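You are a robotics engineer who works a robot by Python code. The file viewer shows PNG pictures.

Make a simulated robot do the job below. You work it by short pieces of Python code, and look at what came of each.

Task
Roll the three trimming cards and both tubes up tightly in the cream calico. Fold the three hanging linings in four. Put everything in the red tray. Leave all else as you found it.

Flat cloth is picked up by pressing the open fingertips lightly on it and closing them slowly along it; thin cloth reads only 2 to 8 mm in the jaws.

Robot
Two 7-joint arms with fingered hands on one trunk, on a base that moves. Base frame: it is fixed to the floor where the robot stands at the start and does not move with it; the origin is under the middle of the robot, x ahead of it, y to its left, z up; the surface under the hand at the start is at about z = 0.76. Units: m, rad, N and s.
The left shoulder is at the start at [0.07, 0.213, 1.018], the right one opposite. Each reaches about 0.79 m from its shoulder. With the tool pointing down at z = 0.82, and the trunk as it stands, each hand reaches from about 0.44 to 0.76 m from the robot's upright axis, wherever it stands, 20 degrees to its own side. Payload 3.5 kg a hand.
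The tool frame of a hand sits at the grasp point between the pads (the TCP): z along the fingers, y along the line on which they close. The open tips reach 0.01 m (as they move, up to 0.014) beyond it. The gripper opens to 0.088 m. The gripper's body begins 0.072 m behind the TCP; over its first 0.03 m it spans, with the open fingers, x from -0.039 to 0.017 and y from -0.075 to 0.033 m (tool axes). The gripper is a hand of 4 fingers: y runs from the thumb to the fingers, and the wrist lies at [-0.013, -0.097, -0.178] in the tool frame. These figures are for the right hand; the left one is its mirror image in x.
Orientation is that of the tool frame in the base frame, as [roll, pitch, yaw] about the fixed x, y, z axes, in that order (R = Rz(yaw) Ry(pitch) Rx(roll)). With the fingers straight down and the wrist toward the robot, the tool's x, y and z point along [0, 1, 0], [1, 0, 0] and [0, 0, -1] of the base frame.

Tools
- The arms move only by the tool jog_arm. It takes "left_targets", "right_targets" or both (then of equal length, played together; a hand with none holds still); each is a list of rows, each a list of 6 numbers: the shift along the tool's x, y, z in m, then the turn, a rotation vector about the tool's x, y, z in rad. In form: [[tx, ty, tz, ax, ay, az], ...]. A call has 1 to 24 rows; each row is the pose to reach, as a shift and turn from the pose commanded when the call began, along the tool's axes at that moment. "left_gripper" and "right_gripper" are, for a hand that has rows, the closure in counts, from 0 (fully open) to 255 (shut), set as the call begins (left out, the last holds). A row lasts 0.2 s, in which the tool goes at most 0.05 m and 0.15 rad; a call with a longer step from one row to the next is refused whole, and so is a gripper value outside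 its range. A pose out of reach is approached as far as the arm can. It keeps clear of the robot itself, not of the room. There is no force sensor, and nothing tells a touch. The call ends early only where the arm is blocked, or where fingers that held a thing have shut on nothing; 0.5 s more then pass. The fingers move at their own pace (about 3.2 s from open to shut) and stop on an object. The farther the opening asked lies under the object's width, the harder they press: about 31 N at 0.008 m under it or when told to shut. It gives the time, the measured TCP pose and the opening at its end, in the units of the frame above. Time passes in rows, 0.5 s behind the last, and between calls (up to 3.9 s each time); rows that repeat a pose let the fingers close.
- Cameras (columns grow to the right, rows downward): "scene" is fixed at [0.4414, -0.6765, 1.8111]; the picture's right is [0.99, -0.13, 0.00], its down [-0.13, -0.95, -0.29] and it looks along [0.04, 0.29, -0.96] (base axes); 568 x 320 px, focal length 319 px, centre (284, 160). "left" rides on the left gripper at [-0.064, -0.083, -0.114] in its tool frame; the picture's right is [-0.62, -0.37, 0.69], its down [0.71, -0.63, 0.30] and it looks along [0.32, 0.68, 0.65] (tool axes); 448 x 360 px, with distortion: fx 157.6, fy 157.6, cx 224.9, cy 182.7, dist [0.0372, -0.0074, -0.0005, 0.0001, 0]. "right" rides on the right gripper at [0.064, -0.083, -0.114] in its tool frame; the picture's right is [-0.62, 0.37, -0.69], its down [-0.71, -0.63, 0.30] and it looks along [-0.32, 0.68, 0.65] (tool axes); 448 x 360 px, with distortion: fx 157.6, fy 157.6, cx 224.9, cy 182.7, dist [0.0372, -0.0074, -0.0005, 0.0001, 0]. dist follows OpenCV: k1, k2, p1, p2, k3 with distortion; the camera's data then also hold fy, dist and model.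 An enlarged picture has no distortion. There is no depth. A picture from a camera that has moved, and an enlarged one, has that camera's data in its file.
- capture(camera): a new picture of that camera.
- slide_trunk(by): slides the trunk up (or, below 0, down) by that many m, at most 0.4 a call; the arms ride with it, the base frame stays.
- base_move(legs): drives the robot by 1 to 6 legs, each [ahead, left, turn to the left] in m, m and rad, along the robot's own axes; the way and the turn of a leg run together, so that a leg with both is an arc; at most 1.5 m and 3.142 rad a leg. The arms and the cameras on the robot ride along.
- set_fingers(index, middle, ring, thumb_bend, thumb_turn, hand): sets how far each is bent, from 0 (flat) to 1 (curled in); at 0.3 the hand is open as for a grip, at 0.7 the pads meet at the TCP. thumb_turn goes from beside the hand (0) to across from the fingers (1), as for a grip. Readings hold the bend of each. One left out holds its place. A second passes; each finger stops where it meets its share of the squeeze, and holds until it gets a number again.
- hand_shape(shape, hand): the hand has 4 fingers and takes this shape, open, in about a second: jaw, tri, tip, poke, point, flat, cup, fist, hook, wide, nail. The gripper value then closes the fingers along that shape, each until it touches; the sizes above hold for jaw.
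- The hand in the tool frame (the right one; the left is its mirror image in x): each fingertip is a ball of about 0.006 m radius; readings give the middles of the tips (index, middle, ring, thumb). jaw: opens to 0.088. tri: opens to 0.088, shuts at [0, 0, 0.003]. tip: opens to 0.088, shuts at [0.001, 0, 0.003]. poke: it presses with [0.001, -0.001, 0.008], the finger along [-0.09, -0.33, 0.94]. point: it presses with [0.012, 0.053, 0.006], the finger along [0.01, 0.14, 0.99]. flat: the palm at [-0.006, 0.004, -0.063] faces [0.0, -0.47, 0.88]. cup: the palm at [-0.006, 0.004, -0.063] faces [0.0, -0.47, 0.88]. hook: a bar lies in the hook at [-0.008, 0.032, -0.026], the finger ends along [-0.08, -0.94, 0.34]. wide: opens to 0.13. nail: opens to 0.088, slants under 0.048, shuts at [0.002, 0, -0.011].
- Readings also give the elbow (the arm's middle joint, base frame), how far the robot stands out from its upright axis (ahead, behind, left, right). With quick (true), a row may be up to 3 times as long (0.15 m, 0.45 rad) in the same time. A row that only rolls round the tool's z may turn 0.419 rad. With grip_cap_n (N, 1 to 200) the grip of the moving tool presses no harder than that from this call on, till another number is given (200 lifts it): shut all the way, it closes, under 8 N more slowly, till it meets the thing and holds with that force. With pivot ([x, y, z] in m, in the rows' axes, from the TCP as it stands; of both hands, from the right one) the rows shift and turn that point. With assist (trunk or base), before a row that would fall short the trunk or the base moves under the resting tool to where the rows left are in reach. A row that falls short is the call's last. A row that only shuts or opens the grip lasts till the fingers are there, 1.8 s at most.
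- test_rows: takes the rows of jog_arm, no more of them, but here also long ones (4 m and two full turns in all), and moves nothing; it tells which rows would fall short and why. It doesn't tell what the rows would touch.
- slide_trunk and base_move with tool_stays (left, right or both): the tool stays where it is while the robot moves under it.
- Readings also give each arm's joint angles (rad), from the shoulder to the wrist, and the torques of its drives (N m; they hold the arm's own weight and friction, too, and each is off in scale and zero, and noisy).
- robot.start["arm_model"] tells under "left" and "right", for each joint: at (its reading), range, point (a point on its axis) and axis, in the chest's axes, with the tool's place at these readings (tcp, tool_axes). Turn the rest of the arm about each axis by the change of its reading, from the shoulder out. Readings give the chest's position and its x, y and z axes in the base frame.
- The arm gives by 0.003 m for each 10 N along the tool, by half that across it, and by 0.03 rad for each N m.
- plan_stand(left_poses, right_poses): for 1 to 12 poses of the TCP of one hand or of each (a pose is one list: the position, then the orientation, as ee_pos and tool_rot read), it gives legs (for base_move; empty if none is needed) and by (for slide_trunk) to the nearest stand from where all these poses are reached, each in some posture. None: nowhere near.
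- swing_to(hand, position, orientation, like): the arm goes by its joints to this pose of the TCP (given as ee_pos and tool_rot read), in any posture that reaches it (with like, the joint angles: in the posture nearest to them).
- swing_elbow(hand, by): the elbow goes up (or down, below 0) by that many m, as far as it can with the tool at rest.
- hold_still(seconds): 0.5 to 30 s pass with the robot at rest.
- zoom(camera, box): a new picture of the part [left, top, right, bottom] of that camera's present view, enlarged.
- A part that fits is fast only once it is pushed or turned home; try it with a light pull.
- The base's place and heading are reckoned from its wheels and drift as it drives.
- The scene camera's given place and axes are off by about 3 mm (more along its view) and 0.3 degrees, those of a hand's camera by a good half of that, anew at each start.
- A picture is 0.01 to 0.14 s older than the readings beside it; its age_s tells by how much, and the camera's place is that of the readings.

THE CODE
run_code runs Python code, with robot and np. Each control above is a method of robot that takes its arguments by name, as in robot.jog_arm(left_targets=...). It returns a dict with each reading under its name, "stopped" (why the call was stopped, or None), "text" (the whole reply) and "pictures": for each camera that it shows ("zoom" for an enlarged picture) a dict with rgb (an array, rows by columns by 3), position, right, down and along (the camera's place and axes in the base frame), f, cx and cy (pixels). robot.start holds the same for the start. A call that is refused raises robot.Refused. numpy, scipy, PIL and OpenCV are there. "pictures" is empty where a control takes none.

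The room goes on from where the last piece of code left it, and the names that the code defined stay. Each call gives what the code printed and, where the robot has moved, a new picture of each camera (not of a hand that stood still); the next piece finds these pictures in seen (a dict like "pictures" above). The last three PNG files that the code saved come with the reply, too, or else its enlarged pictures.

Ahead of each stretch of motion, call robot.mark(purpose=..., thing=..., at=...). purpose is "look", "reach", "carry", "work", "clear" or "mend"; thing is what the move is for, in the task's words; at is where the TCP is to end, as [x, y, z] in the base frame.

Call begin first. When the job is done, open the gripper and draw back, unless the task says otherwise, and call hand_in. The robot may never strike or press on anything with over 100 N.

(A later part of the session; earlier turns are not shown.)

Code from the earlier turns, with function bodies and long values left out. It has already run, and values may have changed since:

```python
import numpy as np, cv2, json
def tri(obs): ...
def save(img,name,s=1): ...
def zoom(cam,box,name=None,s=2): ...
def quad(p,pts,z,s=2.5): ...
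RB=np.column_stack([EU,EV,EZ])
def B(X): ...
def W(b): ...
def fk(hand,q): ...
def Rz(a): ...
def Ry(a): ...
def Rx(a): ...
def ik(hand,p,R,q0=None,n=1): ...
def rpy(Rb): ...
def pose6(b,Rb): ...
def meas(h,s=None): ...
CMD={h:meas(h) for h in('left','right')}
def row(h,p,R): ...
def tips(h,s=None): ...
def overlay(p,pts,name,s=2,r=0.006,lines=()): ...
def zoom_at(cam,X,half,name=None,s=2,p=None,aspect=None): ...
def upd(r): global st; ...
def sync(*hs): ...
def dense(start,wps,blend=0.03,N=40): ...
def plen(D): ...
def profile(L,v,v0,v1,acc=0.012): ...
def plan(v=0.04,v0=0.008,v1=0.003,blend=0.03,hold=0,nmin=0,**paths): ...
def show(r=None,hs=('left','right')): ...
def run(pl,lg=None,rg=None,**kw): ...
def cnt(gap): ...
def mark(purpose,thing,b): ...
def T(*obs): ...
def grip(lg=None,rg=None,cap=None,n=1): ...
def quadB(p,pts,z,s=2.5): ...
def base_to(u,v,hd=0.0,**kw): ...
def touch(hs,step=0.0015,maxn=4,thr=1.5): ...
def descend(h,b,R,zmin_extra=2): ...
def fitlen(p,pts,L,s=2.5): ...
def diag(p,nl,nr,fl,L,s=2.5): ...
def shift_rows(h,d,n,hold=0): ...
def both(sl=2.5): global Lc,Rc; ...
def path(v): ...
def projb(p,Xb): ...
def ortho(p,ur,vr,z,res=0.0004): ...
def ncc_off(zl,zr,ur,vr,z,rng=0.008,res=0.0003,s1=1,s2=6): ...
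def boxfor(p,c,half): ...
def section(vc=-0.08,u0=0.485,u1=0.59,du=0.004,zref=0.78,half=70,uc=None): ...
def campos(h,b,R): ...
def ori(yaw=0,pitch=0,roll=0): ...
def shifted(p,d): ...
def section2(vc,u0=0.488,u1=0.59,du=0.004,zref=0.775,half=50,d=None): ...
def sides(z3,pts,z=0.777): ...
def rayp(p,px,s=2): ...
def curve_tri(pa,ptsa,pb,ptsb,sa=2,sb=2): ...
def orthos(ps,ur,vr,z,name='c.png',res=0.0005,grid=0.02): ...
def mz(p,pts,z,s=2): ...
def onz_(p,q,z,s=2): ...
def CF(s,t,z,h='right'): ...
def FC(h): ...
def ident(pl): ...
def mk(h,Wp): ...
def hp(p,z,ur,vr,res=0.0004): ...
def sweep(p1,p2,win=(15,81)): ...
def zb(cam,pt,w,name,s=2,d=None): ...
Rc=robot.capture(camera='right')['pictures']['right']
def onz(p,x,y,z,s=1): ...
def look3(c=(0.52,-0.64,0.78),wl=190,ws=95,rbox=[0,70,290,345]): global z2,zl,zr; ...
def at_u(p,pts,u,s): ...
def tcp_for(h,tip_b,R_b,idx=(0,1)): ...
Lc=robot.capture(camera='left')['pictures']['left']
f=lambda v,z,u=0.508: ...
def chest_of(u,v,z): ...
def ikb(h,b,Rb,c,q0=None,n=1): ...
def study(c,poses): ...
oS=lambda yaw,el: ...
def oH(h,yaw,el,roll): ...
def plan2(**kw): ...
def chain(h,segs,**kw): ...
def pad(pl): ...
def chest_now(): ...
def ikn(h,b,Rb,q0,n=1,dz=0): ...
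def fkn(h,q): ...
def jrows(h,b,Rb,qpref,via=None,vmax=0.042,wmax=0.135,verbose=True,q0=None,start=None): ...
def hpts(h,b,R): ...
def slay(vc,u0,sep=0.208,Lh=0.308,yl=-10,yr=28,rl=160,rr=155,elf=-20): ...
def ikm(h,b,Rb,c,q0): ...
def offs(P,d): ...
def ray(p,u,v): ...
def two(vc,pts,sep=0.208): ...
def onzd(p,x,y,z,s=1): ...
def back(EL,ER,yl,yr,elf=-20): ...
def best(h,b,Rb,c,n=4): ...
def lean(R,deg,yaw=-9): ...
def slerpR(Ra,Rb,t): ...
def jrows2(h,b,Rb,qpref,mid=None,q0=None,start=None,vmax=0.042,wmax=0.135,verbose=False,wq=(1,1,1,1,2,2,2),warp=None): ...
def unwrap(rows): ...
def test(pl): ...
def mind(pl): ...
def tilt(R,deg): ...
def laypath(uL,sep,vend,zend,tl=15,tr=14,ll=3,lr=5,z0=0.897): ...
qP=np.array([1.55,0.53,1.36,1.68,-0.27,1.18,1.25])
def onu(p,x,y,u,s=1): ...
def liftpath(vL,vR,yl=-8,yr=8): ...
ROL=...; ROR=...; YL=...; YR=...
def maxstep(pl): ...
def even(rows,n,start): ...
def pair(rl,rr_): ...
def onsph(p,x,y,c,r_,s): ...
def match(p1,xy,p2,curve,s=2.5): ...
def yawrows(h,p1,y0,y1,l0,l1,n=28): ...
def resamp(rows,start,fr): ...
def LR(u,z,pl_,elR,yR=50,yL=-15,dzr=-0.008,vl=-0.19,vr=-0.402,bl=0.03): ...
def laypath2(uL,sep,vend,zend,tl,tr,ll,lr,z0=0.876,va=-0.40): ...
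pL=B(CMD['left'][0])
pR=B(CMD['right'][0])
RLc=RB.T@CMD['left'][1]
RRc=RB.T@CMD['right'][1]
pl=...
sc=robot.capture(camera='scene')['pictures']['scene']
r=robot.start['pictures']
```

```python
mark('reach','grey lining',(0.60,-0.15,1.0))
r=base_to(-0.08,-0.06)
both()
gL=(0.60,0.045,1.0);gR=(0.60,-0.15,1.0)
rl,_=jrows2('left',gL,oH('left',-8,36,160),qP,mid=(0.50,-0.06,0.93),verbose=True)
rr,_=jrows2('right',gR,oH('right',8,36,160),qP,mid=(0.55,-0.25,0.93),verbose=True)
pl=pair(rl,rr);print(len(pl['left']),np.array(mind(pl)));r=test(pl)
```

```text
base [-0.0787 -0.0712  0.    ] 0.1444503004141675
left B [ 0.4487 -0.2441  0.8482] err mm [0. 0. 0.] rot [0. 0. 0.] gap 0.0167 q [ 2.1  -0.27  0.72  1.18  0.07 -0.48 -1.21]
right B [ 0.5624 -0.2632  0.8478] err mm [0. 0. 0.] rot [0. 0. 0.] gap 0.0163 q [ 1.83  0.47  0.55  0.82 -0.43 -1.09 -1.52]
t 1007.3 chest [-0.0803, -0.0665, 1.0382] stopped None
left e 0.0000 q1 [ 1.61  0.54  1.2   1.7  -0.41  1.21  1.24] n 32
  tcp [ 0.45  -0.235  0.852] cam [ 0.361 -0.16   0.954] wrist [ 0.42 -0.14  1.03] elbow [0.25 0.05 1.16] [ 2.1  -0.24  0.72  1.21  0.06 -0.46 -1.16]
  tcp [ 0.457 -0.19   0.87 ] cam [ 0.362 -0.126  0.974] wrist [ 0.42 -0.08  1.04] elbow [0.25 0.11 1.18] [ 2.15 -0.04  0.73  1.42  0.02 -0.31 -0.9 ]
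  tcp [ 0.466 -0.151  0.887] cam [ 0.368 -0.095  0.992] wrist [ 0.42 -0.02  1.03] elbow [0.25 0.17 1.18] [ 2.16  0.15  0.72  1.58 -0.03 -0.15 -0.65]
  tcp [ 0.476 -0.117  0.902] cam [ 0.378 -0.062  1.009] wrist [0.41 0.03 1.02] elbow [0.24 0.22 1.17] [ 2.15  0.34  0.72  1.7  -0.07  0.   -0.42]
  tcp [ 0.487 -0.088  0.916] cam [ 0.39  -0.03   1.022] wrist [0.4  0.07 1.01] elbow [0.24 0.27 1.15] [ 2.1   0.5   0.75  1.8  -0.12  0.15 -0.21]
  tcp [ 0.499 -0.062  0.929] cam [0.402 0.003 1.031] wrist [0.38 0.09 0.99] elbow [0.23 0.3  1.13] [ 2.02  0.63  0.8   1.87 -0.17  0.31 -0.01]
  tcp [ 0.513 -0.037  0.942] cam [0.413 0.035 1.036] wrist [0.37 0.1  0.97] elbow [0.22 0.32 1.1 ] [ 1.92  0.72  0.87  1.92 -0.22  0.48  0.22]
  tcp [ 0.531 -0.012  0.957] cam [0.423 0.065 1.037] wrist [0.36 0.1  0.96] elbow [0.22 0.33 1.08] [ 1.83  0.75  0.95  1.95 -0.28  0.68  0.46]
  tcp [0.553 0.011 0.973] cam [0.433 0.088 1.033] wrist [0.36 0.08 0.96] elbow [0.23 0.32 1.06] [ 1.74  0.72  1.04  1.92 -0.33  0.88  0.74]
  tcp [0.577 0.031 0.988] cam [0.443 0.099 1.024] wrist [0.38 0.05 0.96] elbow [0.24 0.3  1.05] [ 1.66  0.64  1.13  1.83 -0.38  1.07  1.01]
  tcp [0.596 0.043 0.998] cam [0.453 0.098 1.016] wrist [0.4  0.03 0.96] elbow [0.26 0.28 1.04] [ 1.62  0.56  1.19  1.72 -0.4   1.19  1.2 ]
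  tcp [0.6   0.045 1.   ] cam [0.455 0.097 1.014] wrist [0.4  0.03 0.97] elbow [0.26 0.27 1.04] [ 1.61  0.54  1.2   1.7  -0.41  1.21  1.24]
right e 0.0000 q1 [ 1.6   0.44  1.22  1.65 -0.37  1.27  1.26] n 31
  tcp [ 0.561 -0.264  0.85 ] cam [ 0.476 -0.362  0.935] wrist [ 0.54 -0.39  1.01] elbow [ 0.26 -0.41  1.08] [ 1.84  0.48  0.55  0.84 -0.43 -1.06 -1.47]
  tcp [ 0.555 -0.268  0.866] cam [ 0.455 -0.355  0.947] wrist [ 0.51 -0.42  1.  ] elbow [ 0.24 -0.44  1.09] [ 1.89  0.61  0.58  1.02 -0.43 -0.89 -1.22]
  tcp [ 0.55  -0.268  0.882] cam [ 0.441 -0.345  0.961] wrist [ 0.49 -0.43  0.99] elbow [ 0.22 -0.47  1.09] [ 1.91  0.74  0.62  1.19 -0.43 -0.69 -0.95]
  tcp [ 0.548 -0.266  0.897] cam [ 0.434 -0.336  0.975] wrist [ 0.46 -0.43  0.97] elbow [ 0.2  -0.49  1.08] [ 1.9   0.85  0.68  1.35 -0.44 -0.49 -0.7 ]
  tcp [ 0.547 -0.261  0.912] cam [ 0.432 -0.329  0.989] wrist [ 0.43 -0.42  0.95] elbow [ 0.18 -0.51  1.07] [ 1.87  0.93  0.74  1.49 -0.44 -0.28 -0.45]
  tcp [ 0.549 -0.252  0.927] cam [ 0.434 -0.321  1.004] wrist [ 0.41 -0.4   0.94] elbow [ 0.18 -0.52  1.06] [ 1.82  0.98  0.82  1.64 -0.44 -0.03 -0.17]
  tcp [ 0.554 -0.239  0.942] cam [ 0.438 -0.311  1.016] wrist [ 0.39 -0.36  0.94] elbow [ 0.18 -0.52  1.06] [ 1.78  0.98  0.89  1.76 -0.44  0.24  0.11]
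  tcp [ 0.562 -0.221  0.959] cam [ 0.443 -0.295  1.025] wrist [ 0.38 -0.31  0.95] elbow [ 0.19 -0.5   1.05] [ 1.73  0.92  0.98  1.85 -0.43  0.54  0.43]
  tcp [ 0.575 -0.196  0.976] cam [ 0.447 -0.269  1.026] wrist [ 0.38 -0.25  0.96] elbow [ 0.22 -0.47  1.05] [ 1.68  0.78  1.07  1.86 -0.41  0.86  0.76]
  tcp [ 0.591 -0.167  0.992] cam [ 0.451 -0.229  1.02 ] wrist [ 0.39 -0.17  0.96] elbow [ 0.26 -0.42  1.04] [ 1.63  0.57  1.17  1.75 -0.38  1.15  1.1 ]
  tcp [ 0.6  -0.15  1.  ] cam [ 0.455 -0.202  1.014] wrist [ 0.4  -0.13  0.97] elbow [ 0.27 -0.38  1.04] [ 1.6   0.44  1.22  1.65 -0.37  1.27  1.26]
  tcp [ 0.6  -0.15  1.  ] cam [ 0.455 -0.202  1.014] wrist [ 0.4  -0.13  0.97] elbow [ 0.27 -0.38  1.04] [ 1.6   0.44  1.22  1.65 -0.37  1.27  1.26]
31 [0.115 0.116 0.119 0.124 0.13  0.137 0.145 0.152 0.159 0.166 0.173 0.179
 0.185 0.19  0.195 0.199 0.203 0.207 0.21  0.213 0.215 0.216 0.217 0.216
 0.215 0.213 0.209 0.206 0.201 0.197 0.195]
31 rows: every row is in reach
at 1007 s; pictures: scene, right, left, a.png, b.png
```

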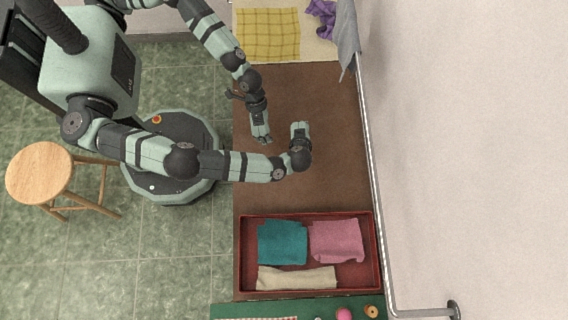

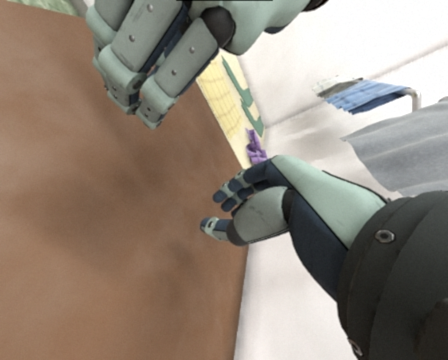

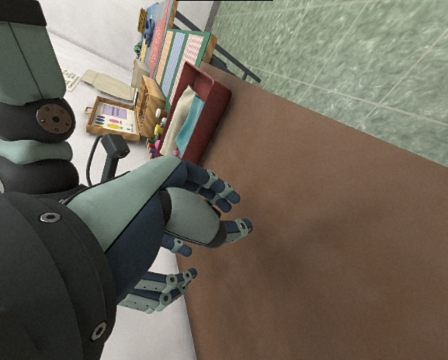

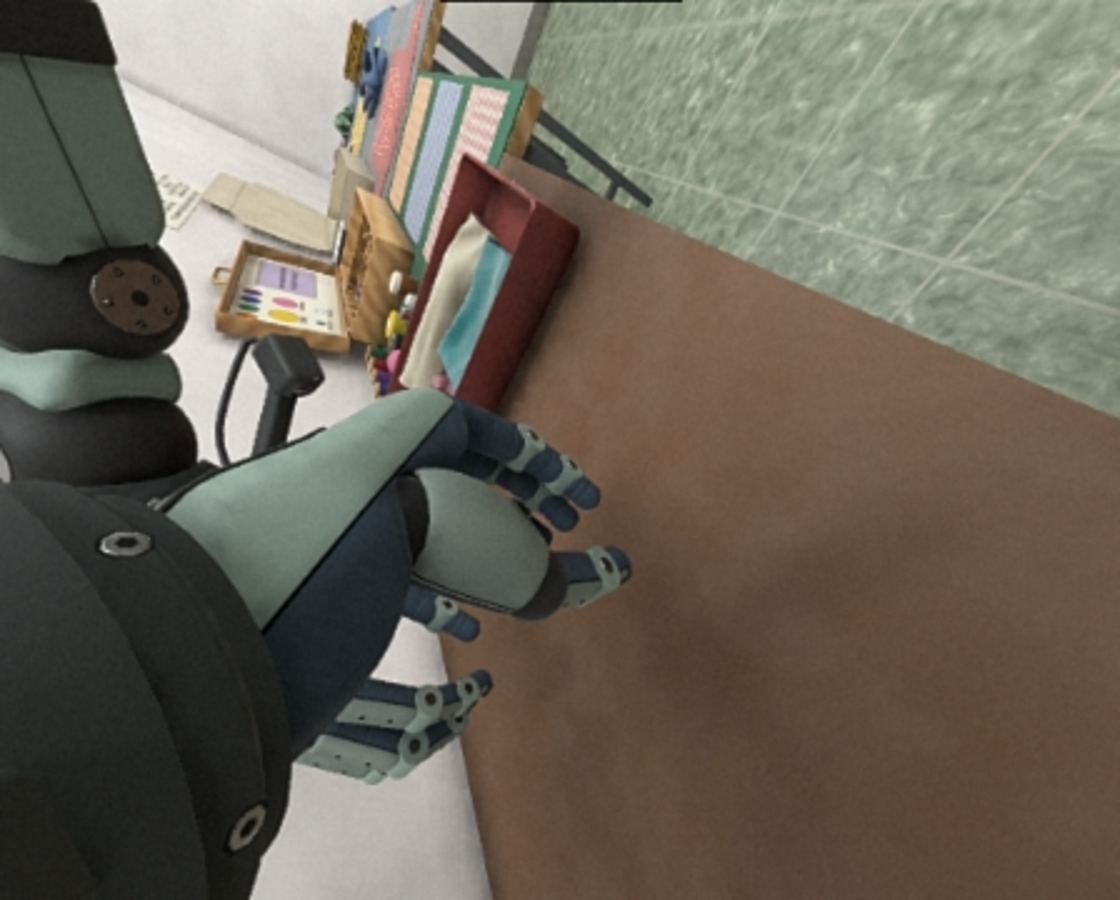

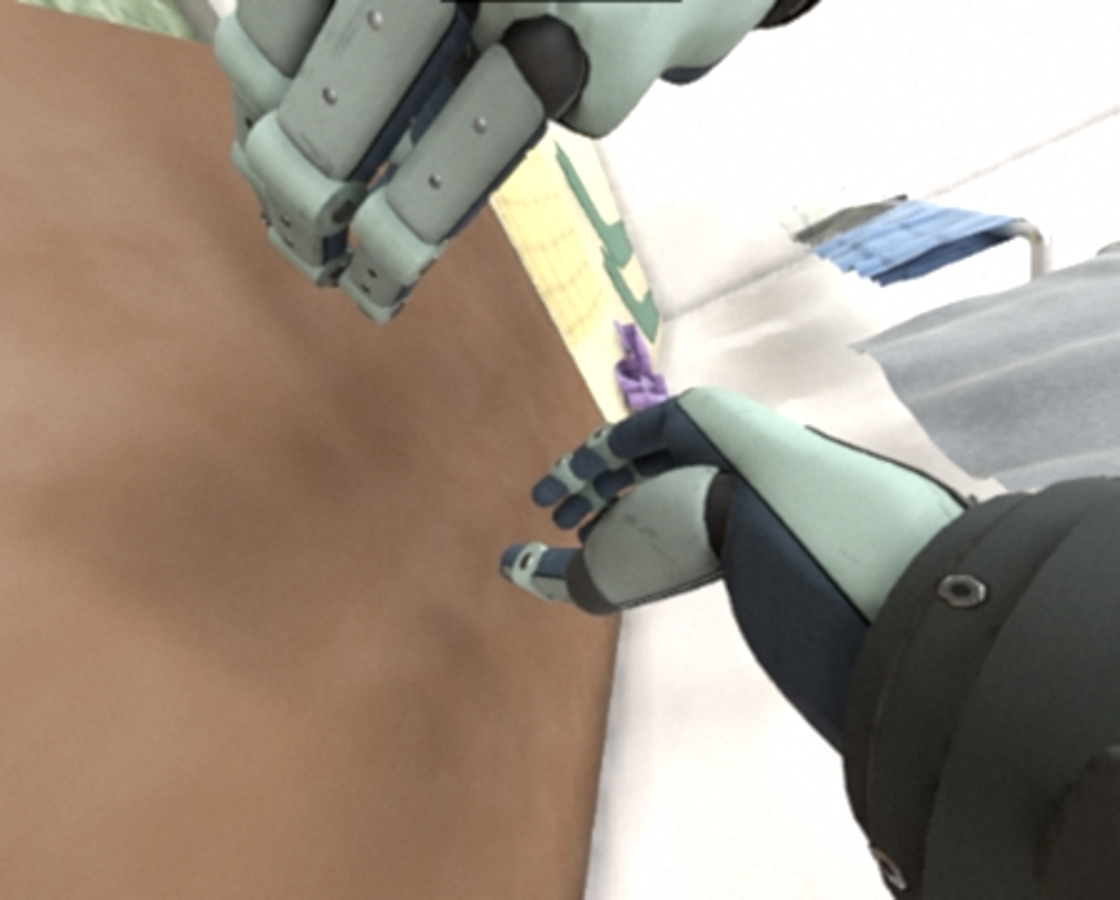

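```python
Rg0=Rc
print(onu(Rg0,848,346,0.67,2.5),onu(Rg0,848,346,0.68,2.5),onu(Rg0,848,346,0.66,2.5))
r=run(pl,lg=cnt(0.04),rg=cnt(0.04))
both();zg=zoom('scene',[300,0,400,100],'c.png',2)
```

```text
[0.67   0.007  1.0068] [0.68   0.0263 1.0107] [ 0.66   -0.0124  1.003 ]
left B [0.6006 0.0454 0.9995] err mm [ 0.6  0.4 -0.5] rot [ 0.  -0.1 -0.2] gap 0.0371 q [ 1.48  0.55  1.34  1.69 -0.6   1.18  0.95]
right B [ 0.6012 -0.1504  0.9998] err mm [ 1.2 -0.4 -0.2] rot [-0.2  0.3 -0.1] gap 0.0371 q [ 1.42  0.44  1.39  1.62 -0.68  1.22  0.82]
t 1016.0 chest [-0.0802, -0.0648, 1.0384] stopped None
at 1016 s; pictures: scene, right, left, a.png, b.png, c.png
```

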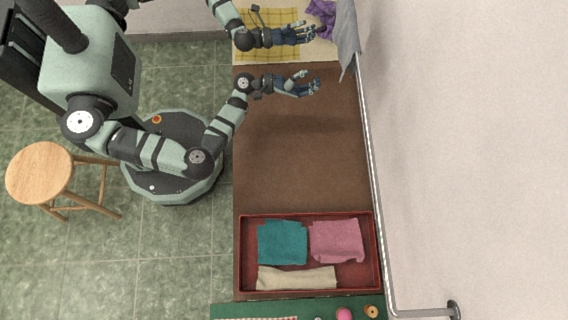

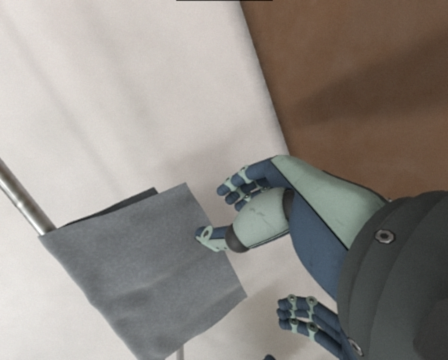

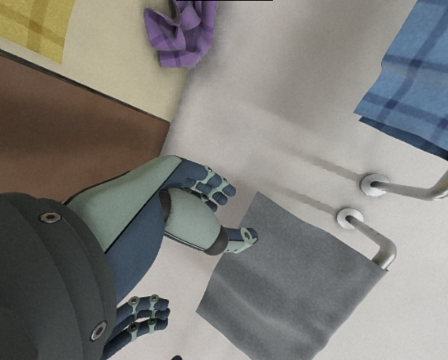

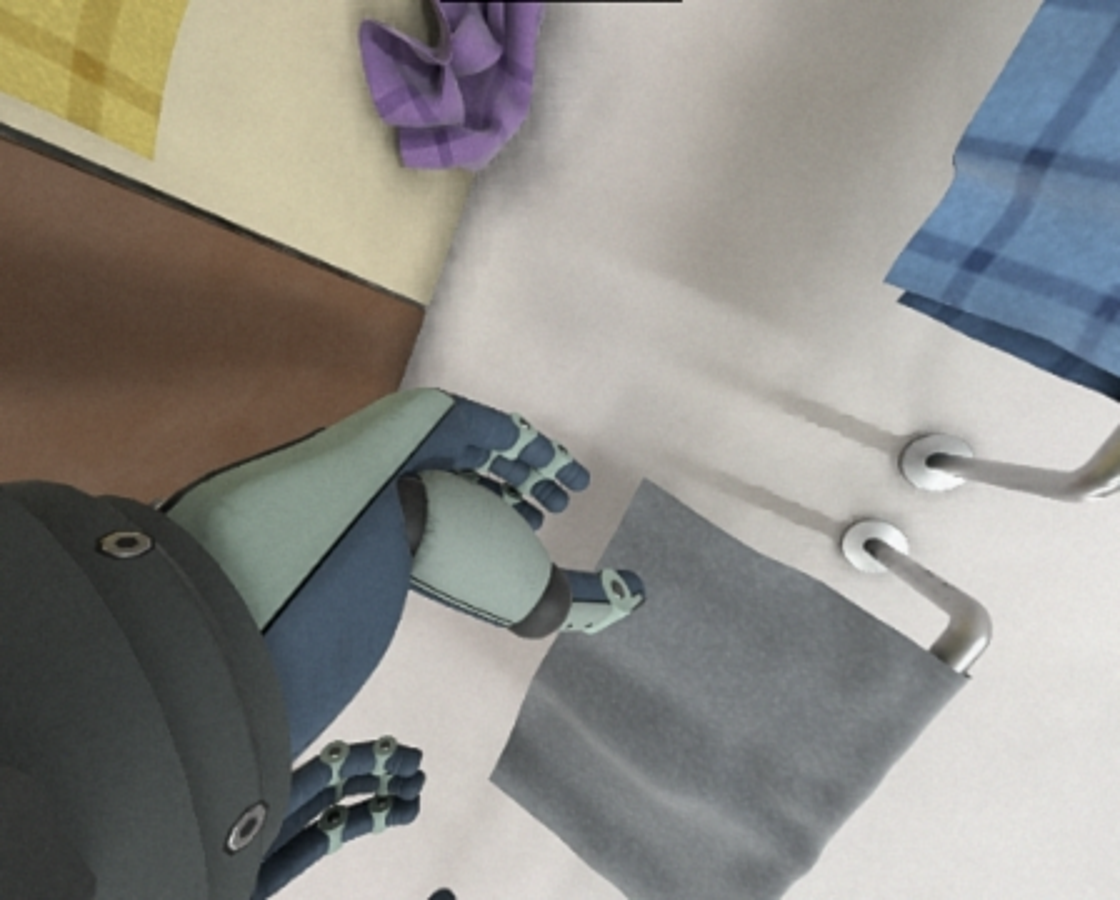

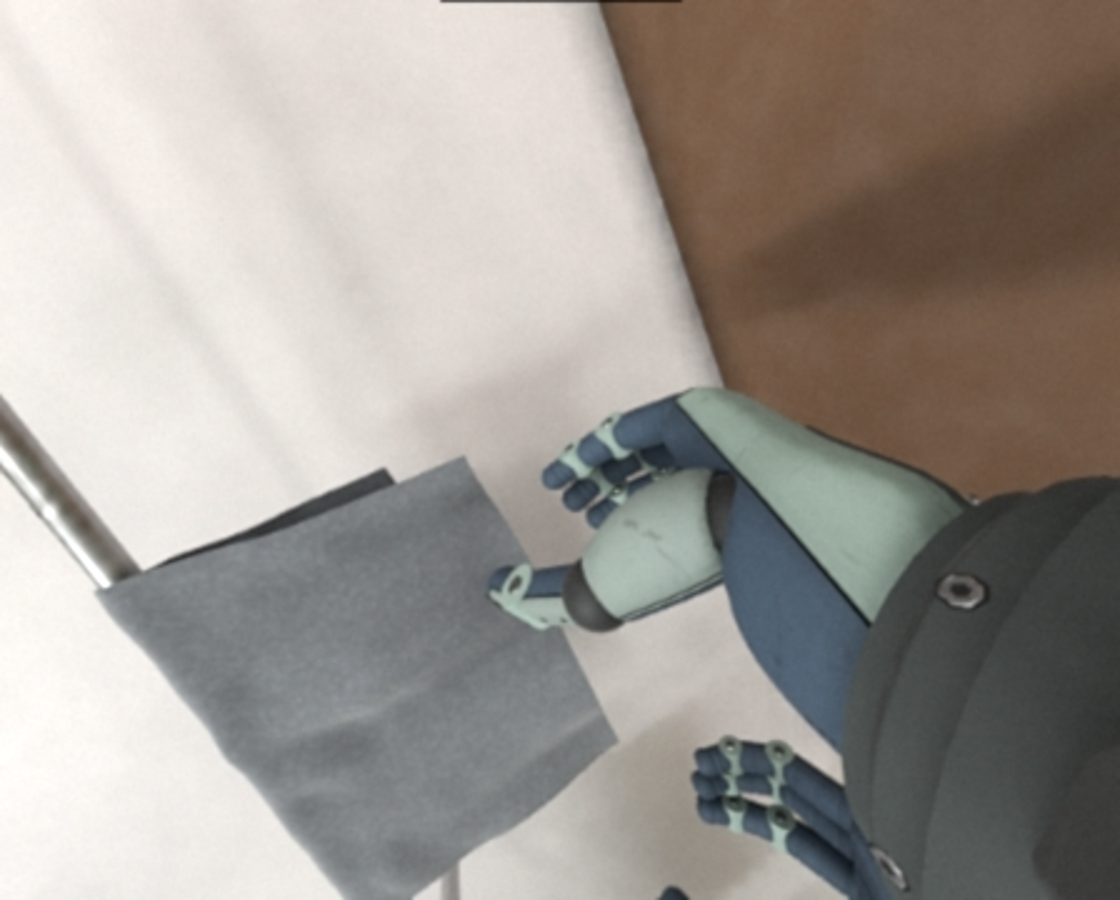

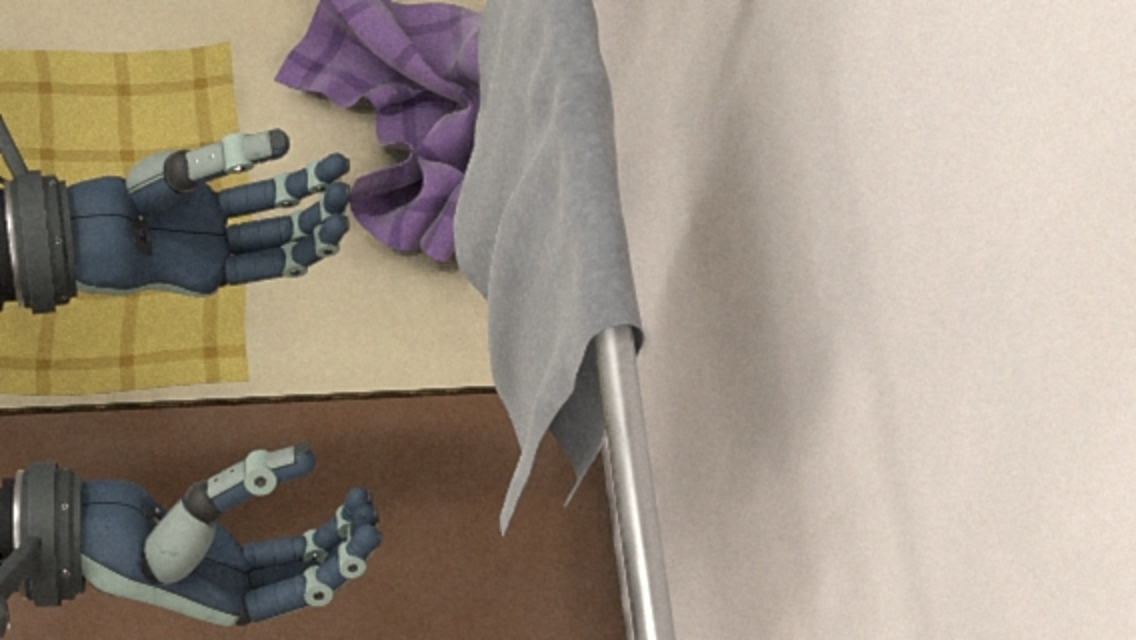

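```python
cL,e=T((Lc,645,478,2.5),(Rc,618,742,2.5));print('L',cL,e)
cR,e=T((Lc,490,778,2.5),(Rc,464,456,2.5));print('R',cR,e,T((zg,503,535,2),(Rc,464,456,2.5)))
print('Lcam own',onu(Lc,645,478,cL[0],2.5),'Rcam own',onu(Rc,464,456,cR[0],2.5))
print('back R',T((zg,566,507,2),(Rc,385,468,2.5)))
print('top',onu(Lc,970,677,0.685,2.5),onu(Rc,97,592,0.685,2.5))
hemR=[(464,456),(495,505),(530,565),(565,632),(590,685),(605,715),(618,742)]
for p in [(622,520),(602,560),(555,640),(532,685),(510,735)]: print(p,match(Lc,p,Rc,hemR))
zl=zb('left',cL,110,'a.png',2.5);zr=zb('right',cR,110,'b.png',2.5)
```

```text
L [0.7047 0.0581 1.0086] [0.0005 0.0005]
R [ 0.6903 -0.1798  1.0108] [0.0001 0.0001] (array([ 0.6771, -0.1775,  1.0129]), array([0.0041, 0.0041]))
Lcam own [0.7047 0.0581 1.0091] Rcam own [ 0.6903 -0.1798  1.0107]
back R (array([ 0.6958, -0.1893,  1.0538]), array([0.0042, 0.0042]))
top [0.685  0.0485 1.1831] [ 0.685  -0.1985  1.1782]
(622, 520) (array([ 1.1392, -0.099 ,  0.9998]), np.float64(0.0), array([476., 475.]))
(602, 560) (array([ 1.0212, -0.134 ,  1.0037]), np.float64(0.0), array([470., 465.]))
(555, 640) (array([ 0.7485, -0.1019,  1.0052]), np.float64(0.0), array([514., 537.]))
(532, 685) (array([ 0.7116, -0.1174,  1.0065]), np.float64(0.0), array([512., 534.]))
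(510, 735) (array([ 0.7107, -0.1624,  1.0092]), np.float64(0.0), array([477., 477.]))
at 1016 s; pictures: a.png, b.png
```

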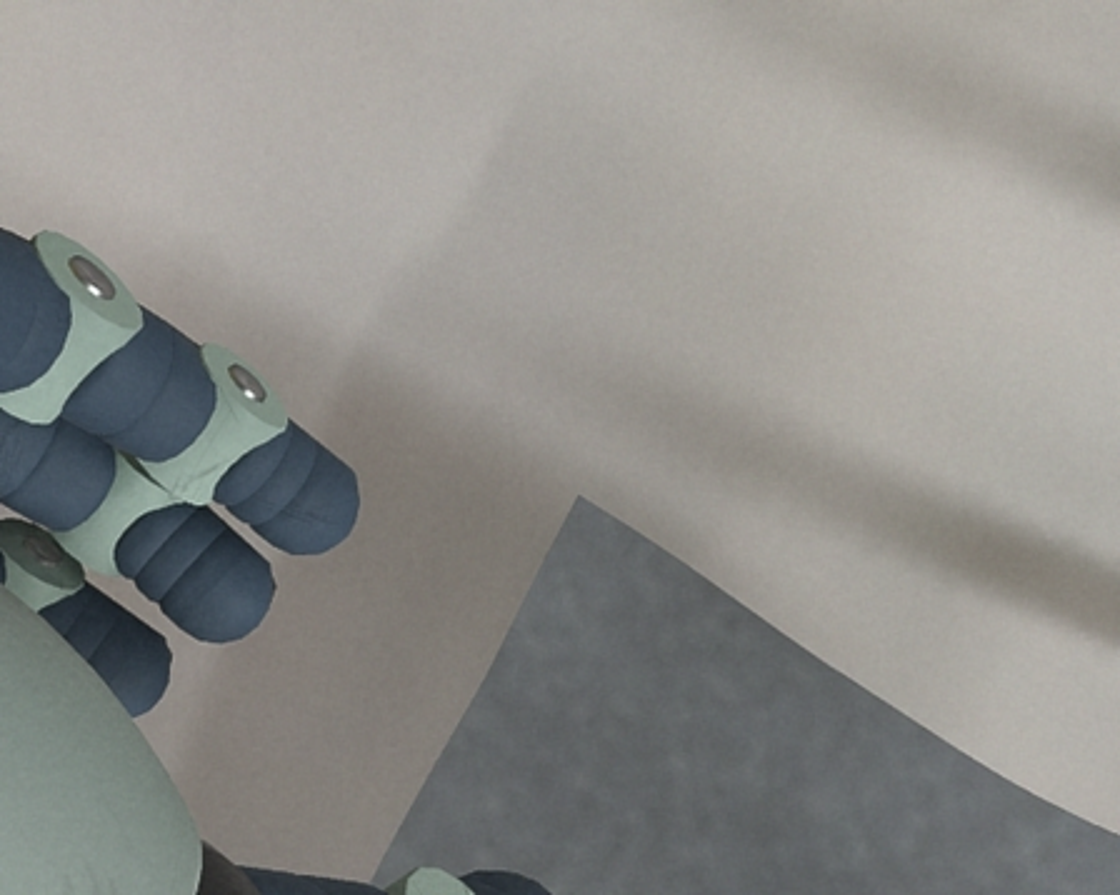

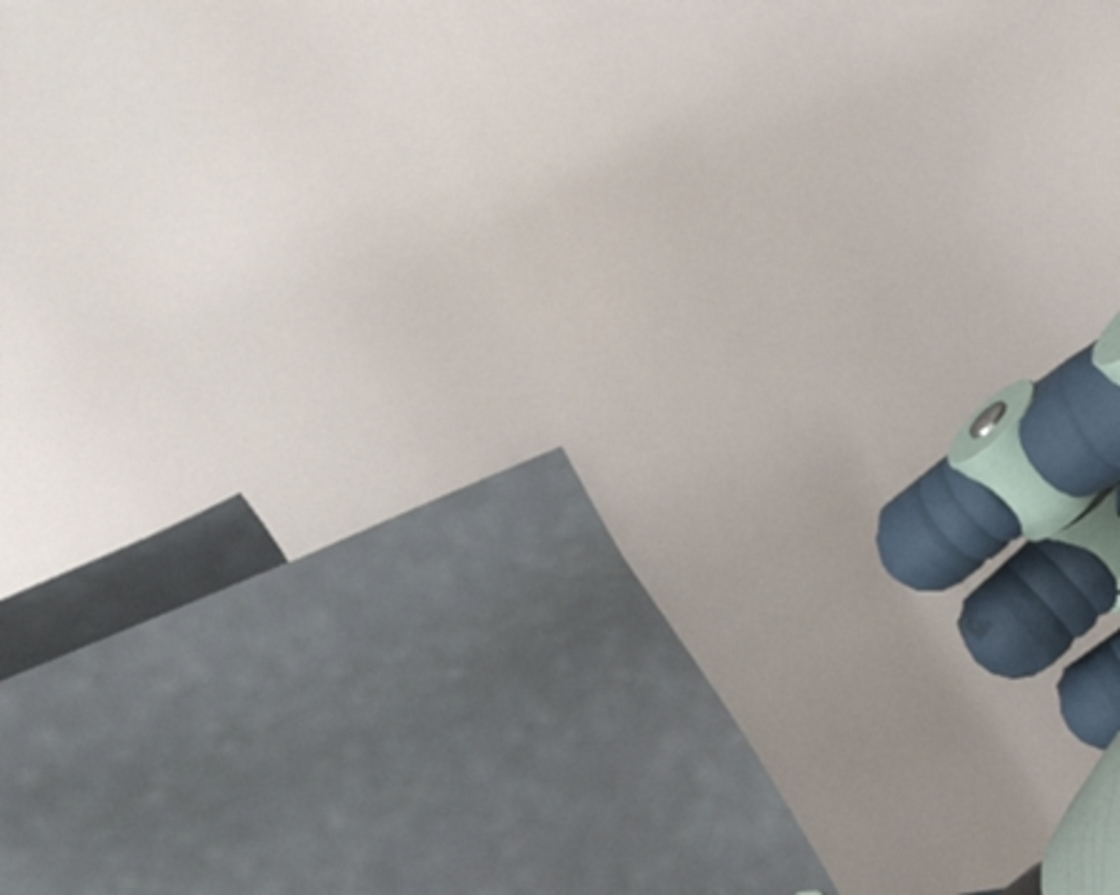

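```python
gL=np.array([0.695,0.0447,1.026]);gR=np.array([0.684,-0.166,1.028])
RLg=oH('left',-8,36,160);RRg=oH('right',8,36,160)
pl=plan(v=0.022,blend=0.015,left=[(gL+[-0.028,0,-0.024],RLg),(gL,RLg)],right=[(gR+[-0.028,0,-0.024],RRg),(gR,RRg)]);r=test(pl)
if 'every row' in r['text']:
    mark('reach','grey lining',gR)
    run(pl);both();zl=zoom('left',[190,150,310,270],'a.png',2.5);zr=zoom('right',[140,150,260,270],'b.png',2.5);zg=zoom('scene',[310,15,390,95],'c.png',2)
```

```text
7 rows: every row is in reach
left B [0.6959 0.0448 1.0257] err mm [ 0.9  0.1 -0.3] rot [-0.  -0.2 -0.1] gap 0.0371 q [ 1.44  0.37  1.59  1.21 -0.24  0.88  1.1 ]
right B [ 0.6846 -0.1662  1.0277] err mm [ 0.6 -0.2 -0.3] rot [-0.1  0.2 -0.2] gap 0.0371 q [ 1.38  0.35  1.68  1.25 -0.3   0.94  0.95]
t 1017.8 chest [-0.0797, -0.0649, 1.0384] stopped None
at 1018 s; pictures: scene, right, left, a.png, b.png, c.png
```

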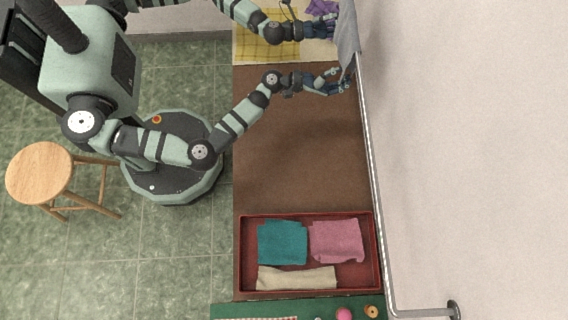

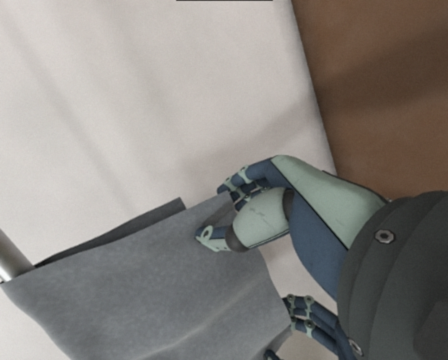

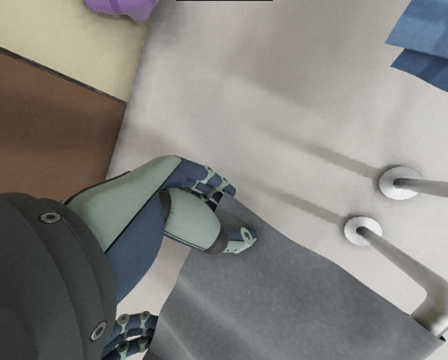

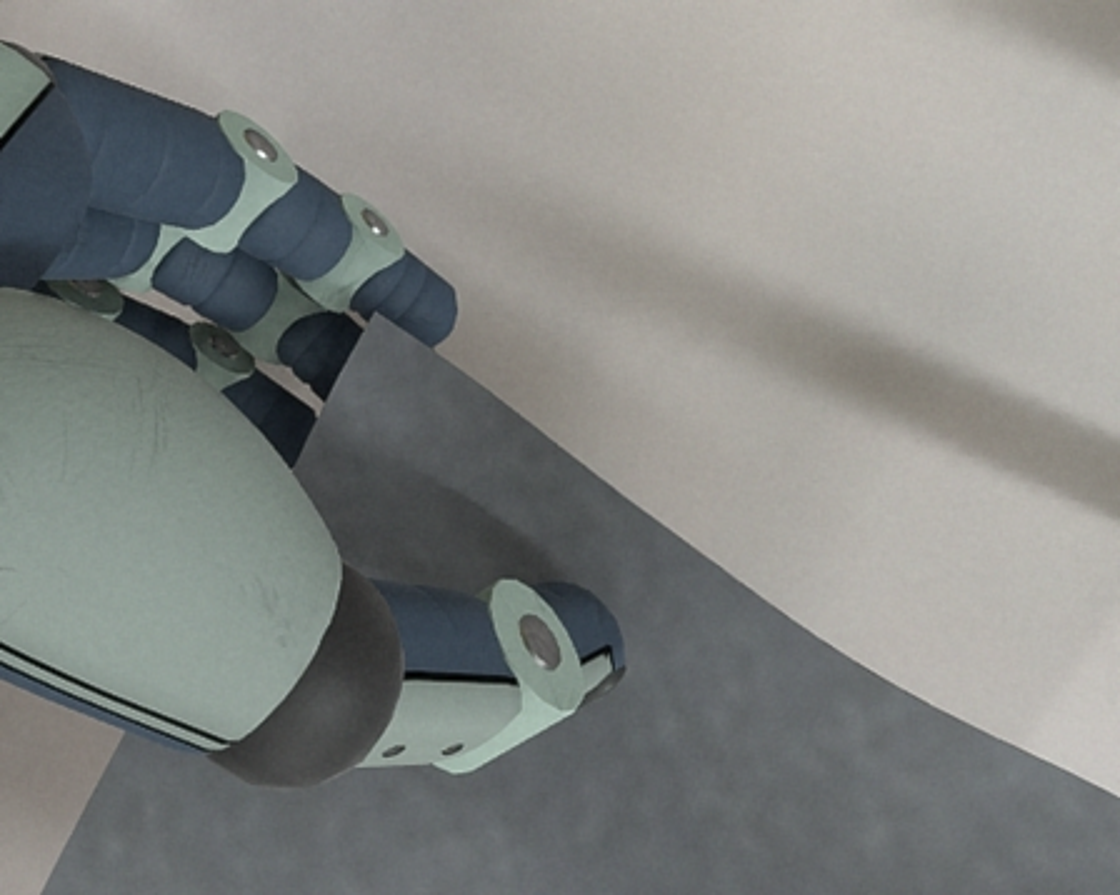

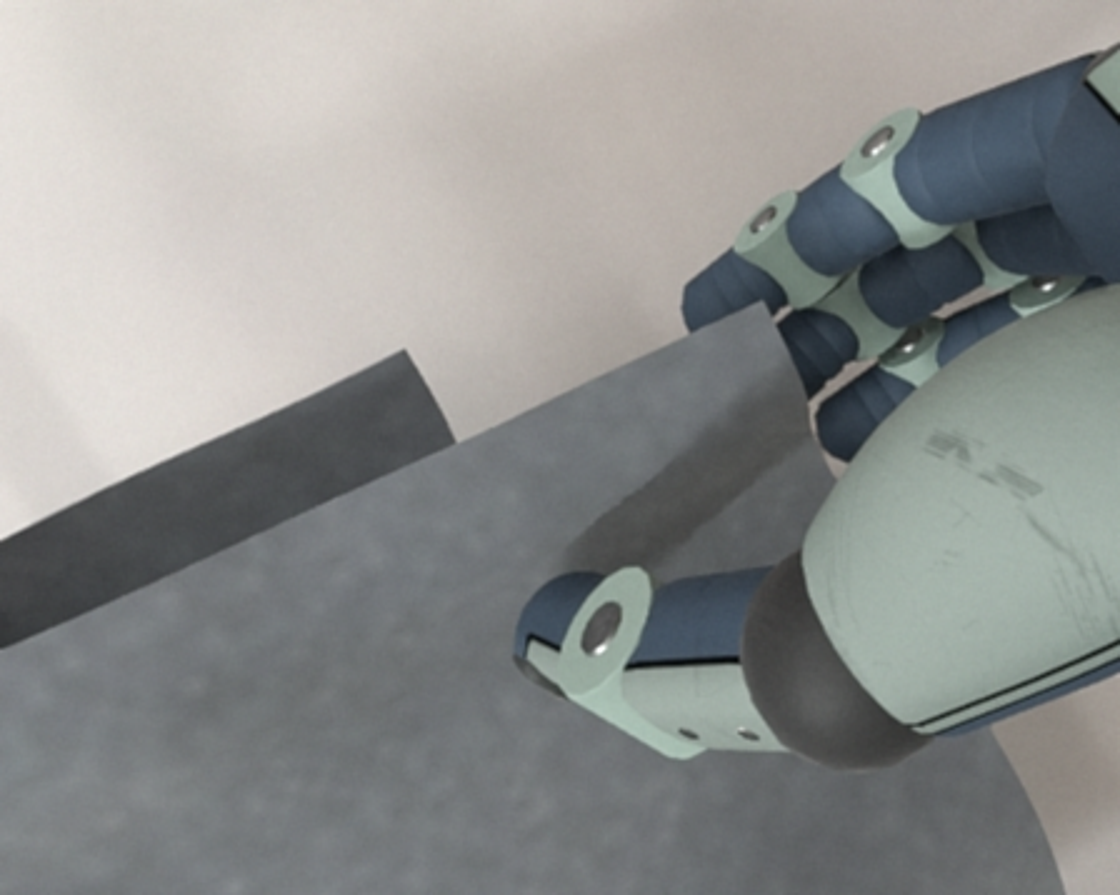

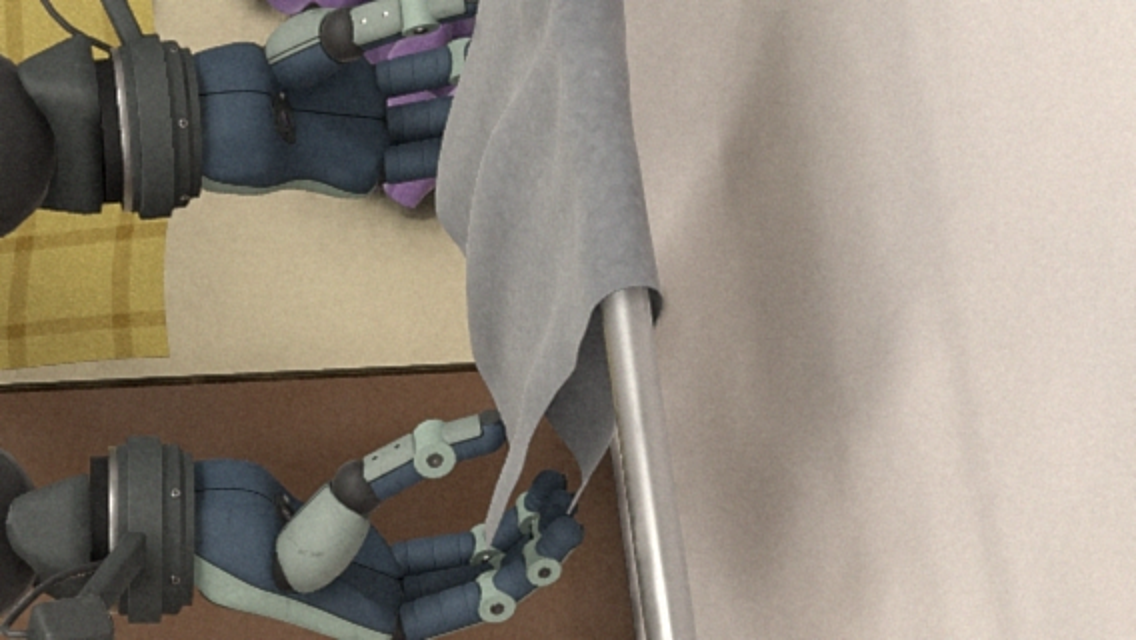

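```python
for u in (0.685,0.695):print('L',onu(zl,375,313,u,2.5),'edge',onu(zl,560,450,u,2.5))
for u in (0.672,0.68):print('R',onu(zr,762,302,u,2.5),'edge',onu(zr,560,400,u,2.5))
print(B(meas('left')[0]),B(meas('right')[0]))
```

```text
L [0.685  0.0623 1.0122] edge [0.685  0.0586 1.0388]
L [0.695  0.0596 1.0101] edge [0.695  0.0557 1.0387]
R [ 0.672  -0.1819  1.0115] edge [ 0.672  -0.1832  1.0378]
R [ 0.68   -0.1798  1.0097] edge [ 0.68   -0.1812  1.0375]
[0.6959 0.0448 1.0257] [ 0.6846 -0.1662  1.0277]
at 1018 s; pictures: none, as the robot has not moved
```

```python
grip(255,255,cap=7,n=2)
both();zl=zoom('left',[190,150,310,270],'a.png',2.5);zr=zoom('right',[140,150,260,270],'b.png',2.5)
lp=liftpath(0.0447,-0.166)
pl=plan(v=0.04,**lp);r=test(pl)
```

```text
left B [0.6956 0.0447 1.0255] err mm [ 0.6 -0.  -0.5] rot [-0.  -0.2 -0.1] gap 0.0 q [ 1.44  0.37  1.59  1.21 -0.24  0.88  1.09]
right B [ 0.6844 -0.1666  1.0275] err mm [ 0.4 -0.6 -0.5] rot [-0.1  0.2 -0.2] gap 0.0 q [ 1.38  0.35  1.68  1.25 -0.3   0.94  0.95]
t 1020.2 chest [-0.0797, -0.0649, 1.0384] stopped None
  tips [[-0.0055, 0.003, 0.0036], [0.0087, 0.0049, 0.0053], [0.0232, -0.0012, 0.0021], [0.0008, -0.0041, 0.0037]] [0.69, 0.69, 0.72, 0.24, 1.0]
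  tips [[0.0061, 0.0027, 0.004], [-0.0099, 0.0039, 0.0052], [-0.0241, -0.0012, 0.0007], [0.0006, -0.0059, 0.0041]] [0.69, 0.69, 0.72, 0.32, 1.0]
15 rows: every row is in reach
at 1021 s; pictures: scene, right, left, a.png, b.png
```

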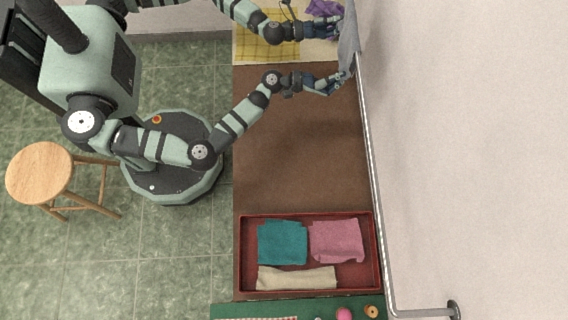

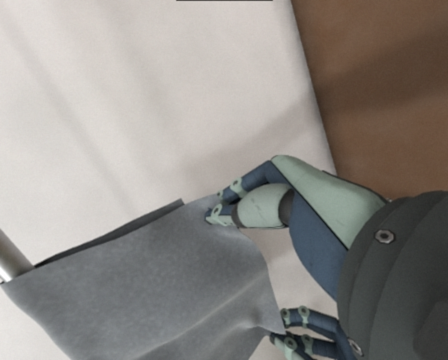

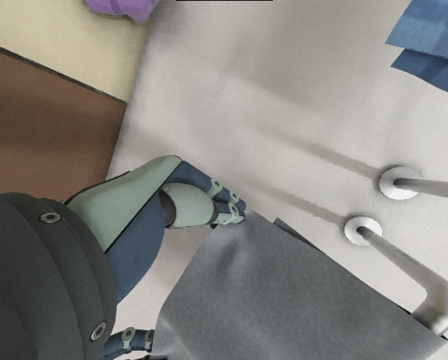

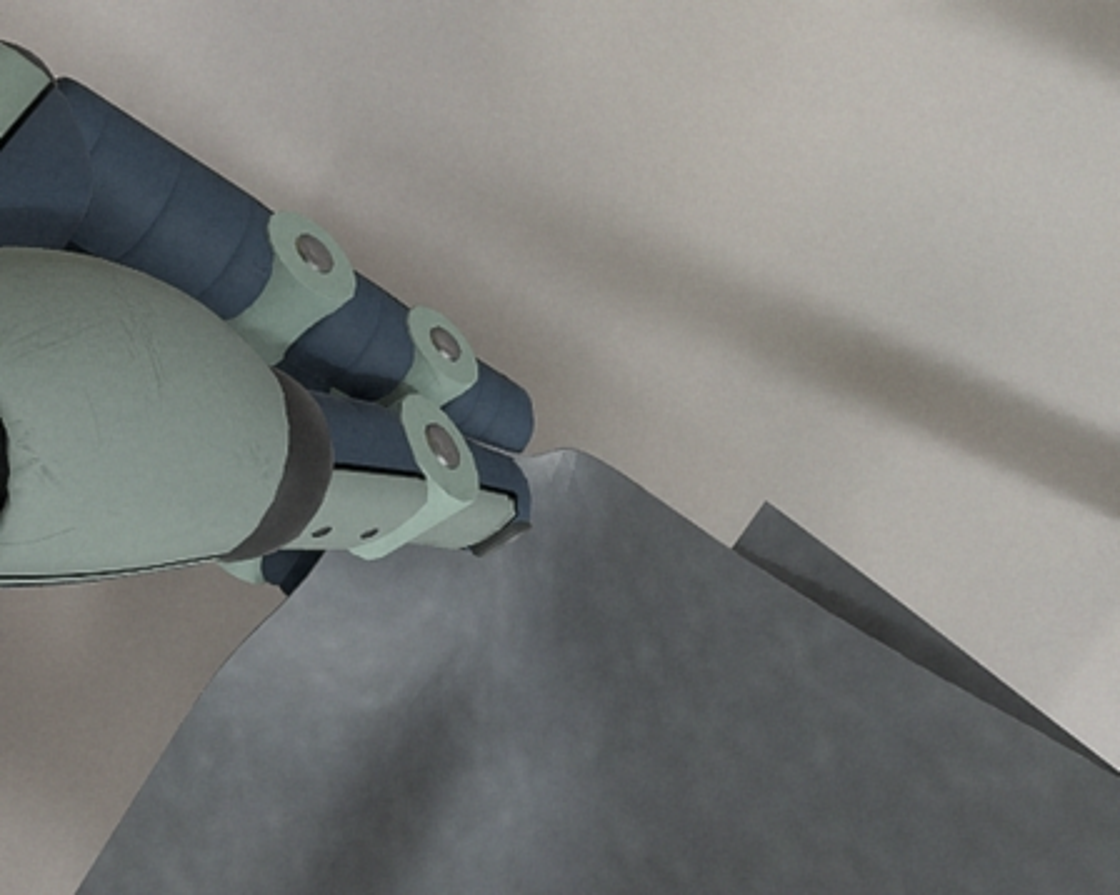

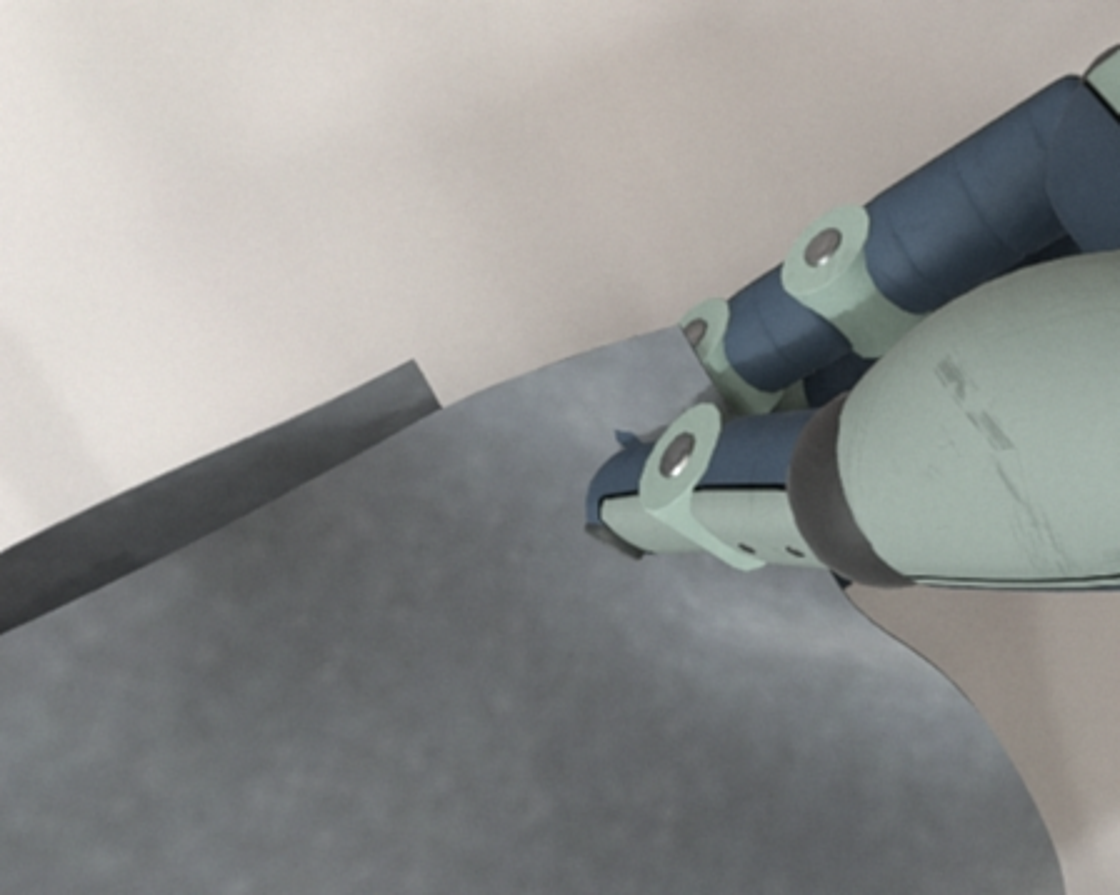

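```python
zl=zoom('left',[215,185,275,240],'a.png',2.5);zr=zoom('right',[250,295,330,360],'b.png',2.5);zg=zoom('scene',[320,0,380,50],'c.png',2)
p,R=meas('left')
for x,y in [(525,457),(572,450),(660,500),(470,440)]:
    print((x,y))
for i,t in enumerate(tips('left')): print(i,np.array(projb(zl,B(t)))*2.5)
```

```text
(525, 457)
(572, 450)
(660, 500)
(470, 440)
0 [437.5936 363.0801]
1 [296.873  496.0086]
2 [154.2319 712.9463]
3 [420.7711 522.0706]
at 1021 s; pictures: a.png, b.png, c.png
```

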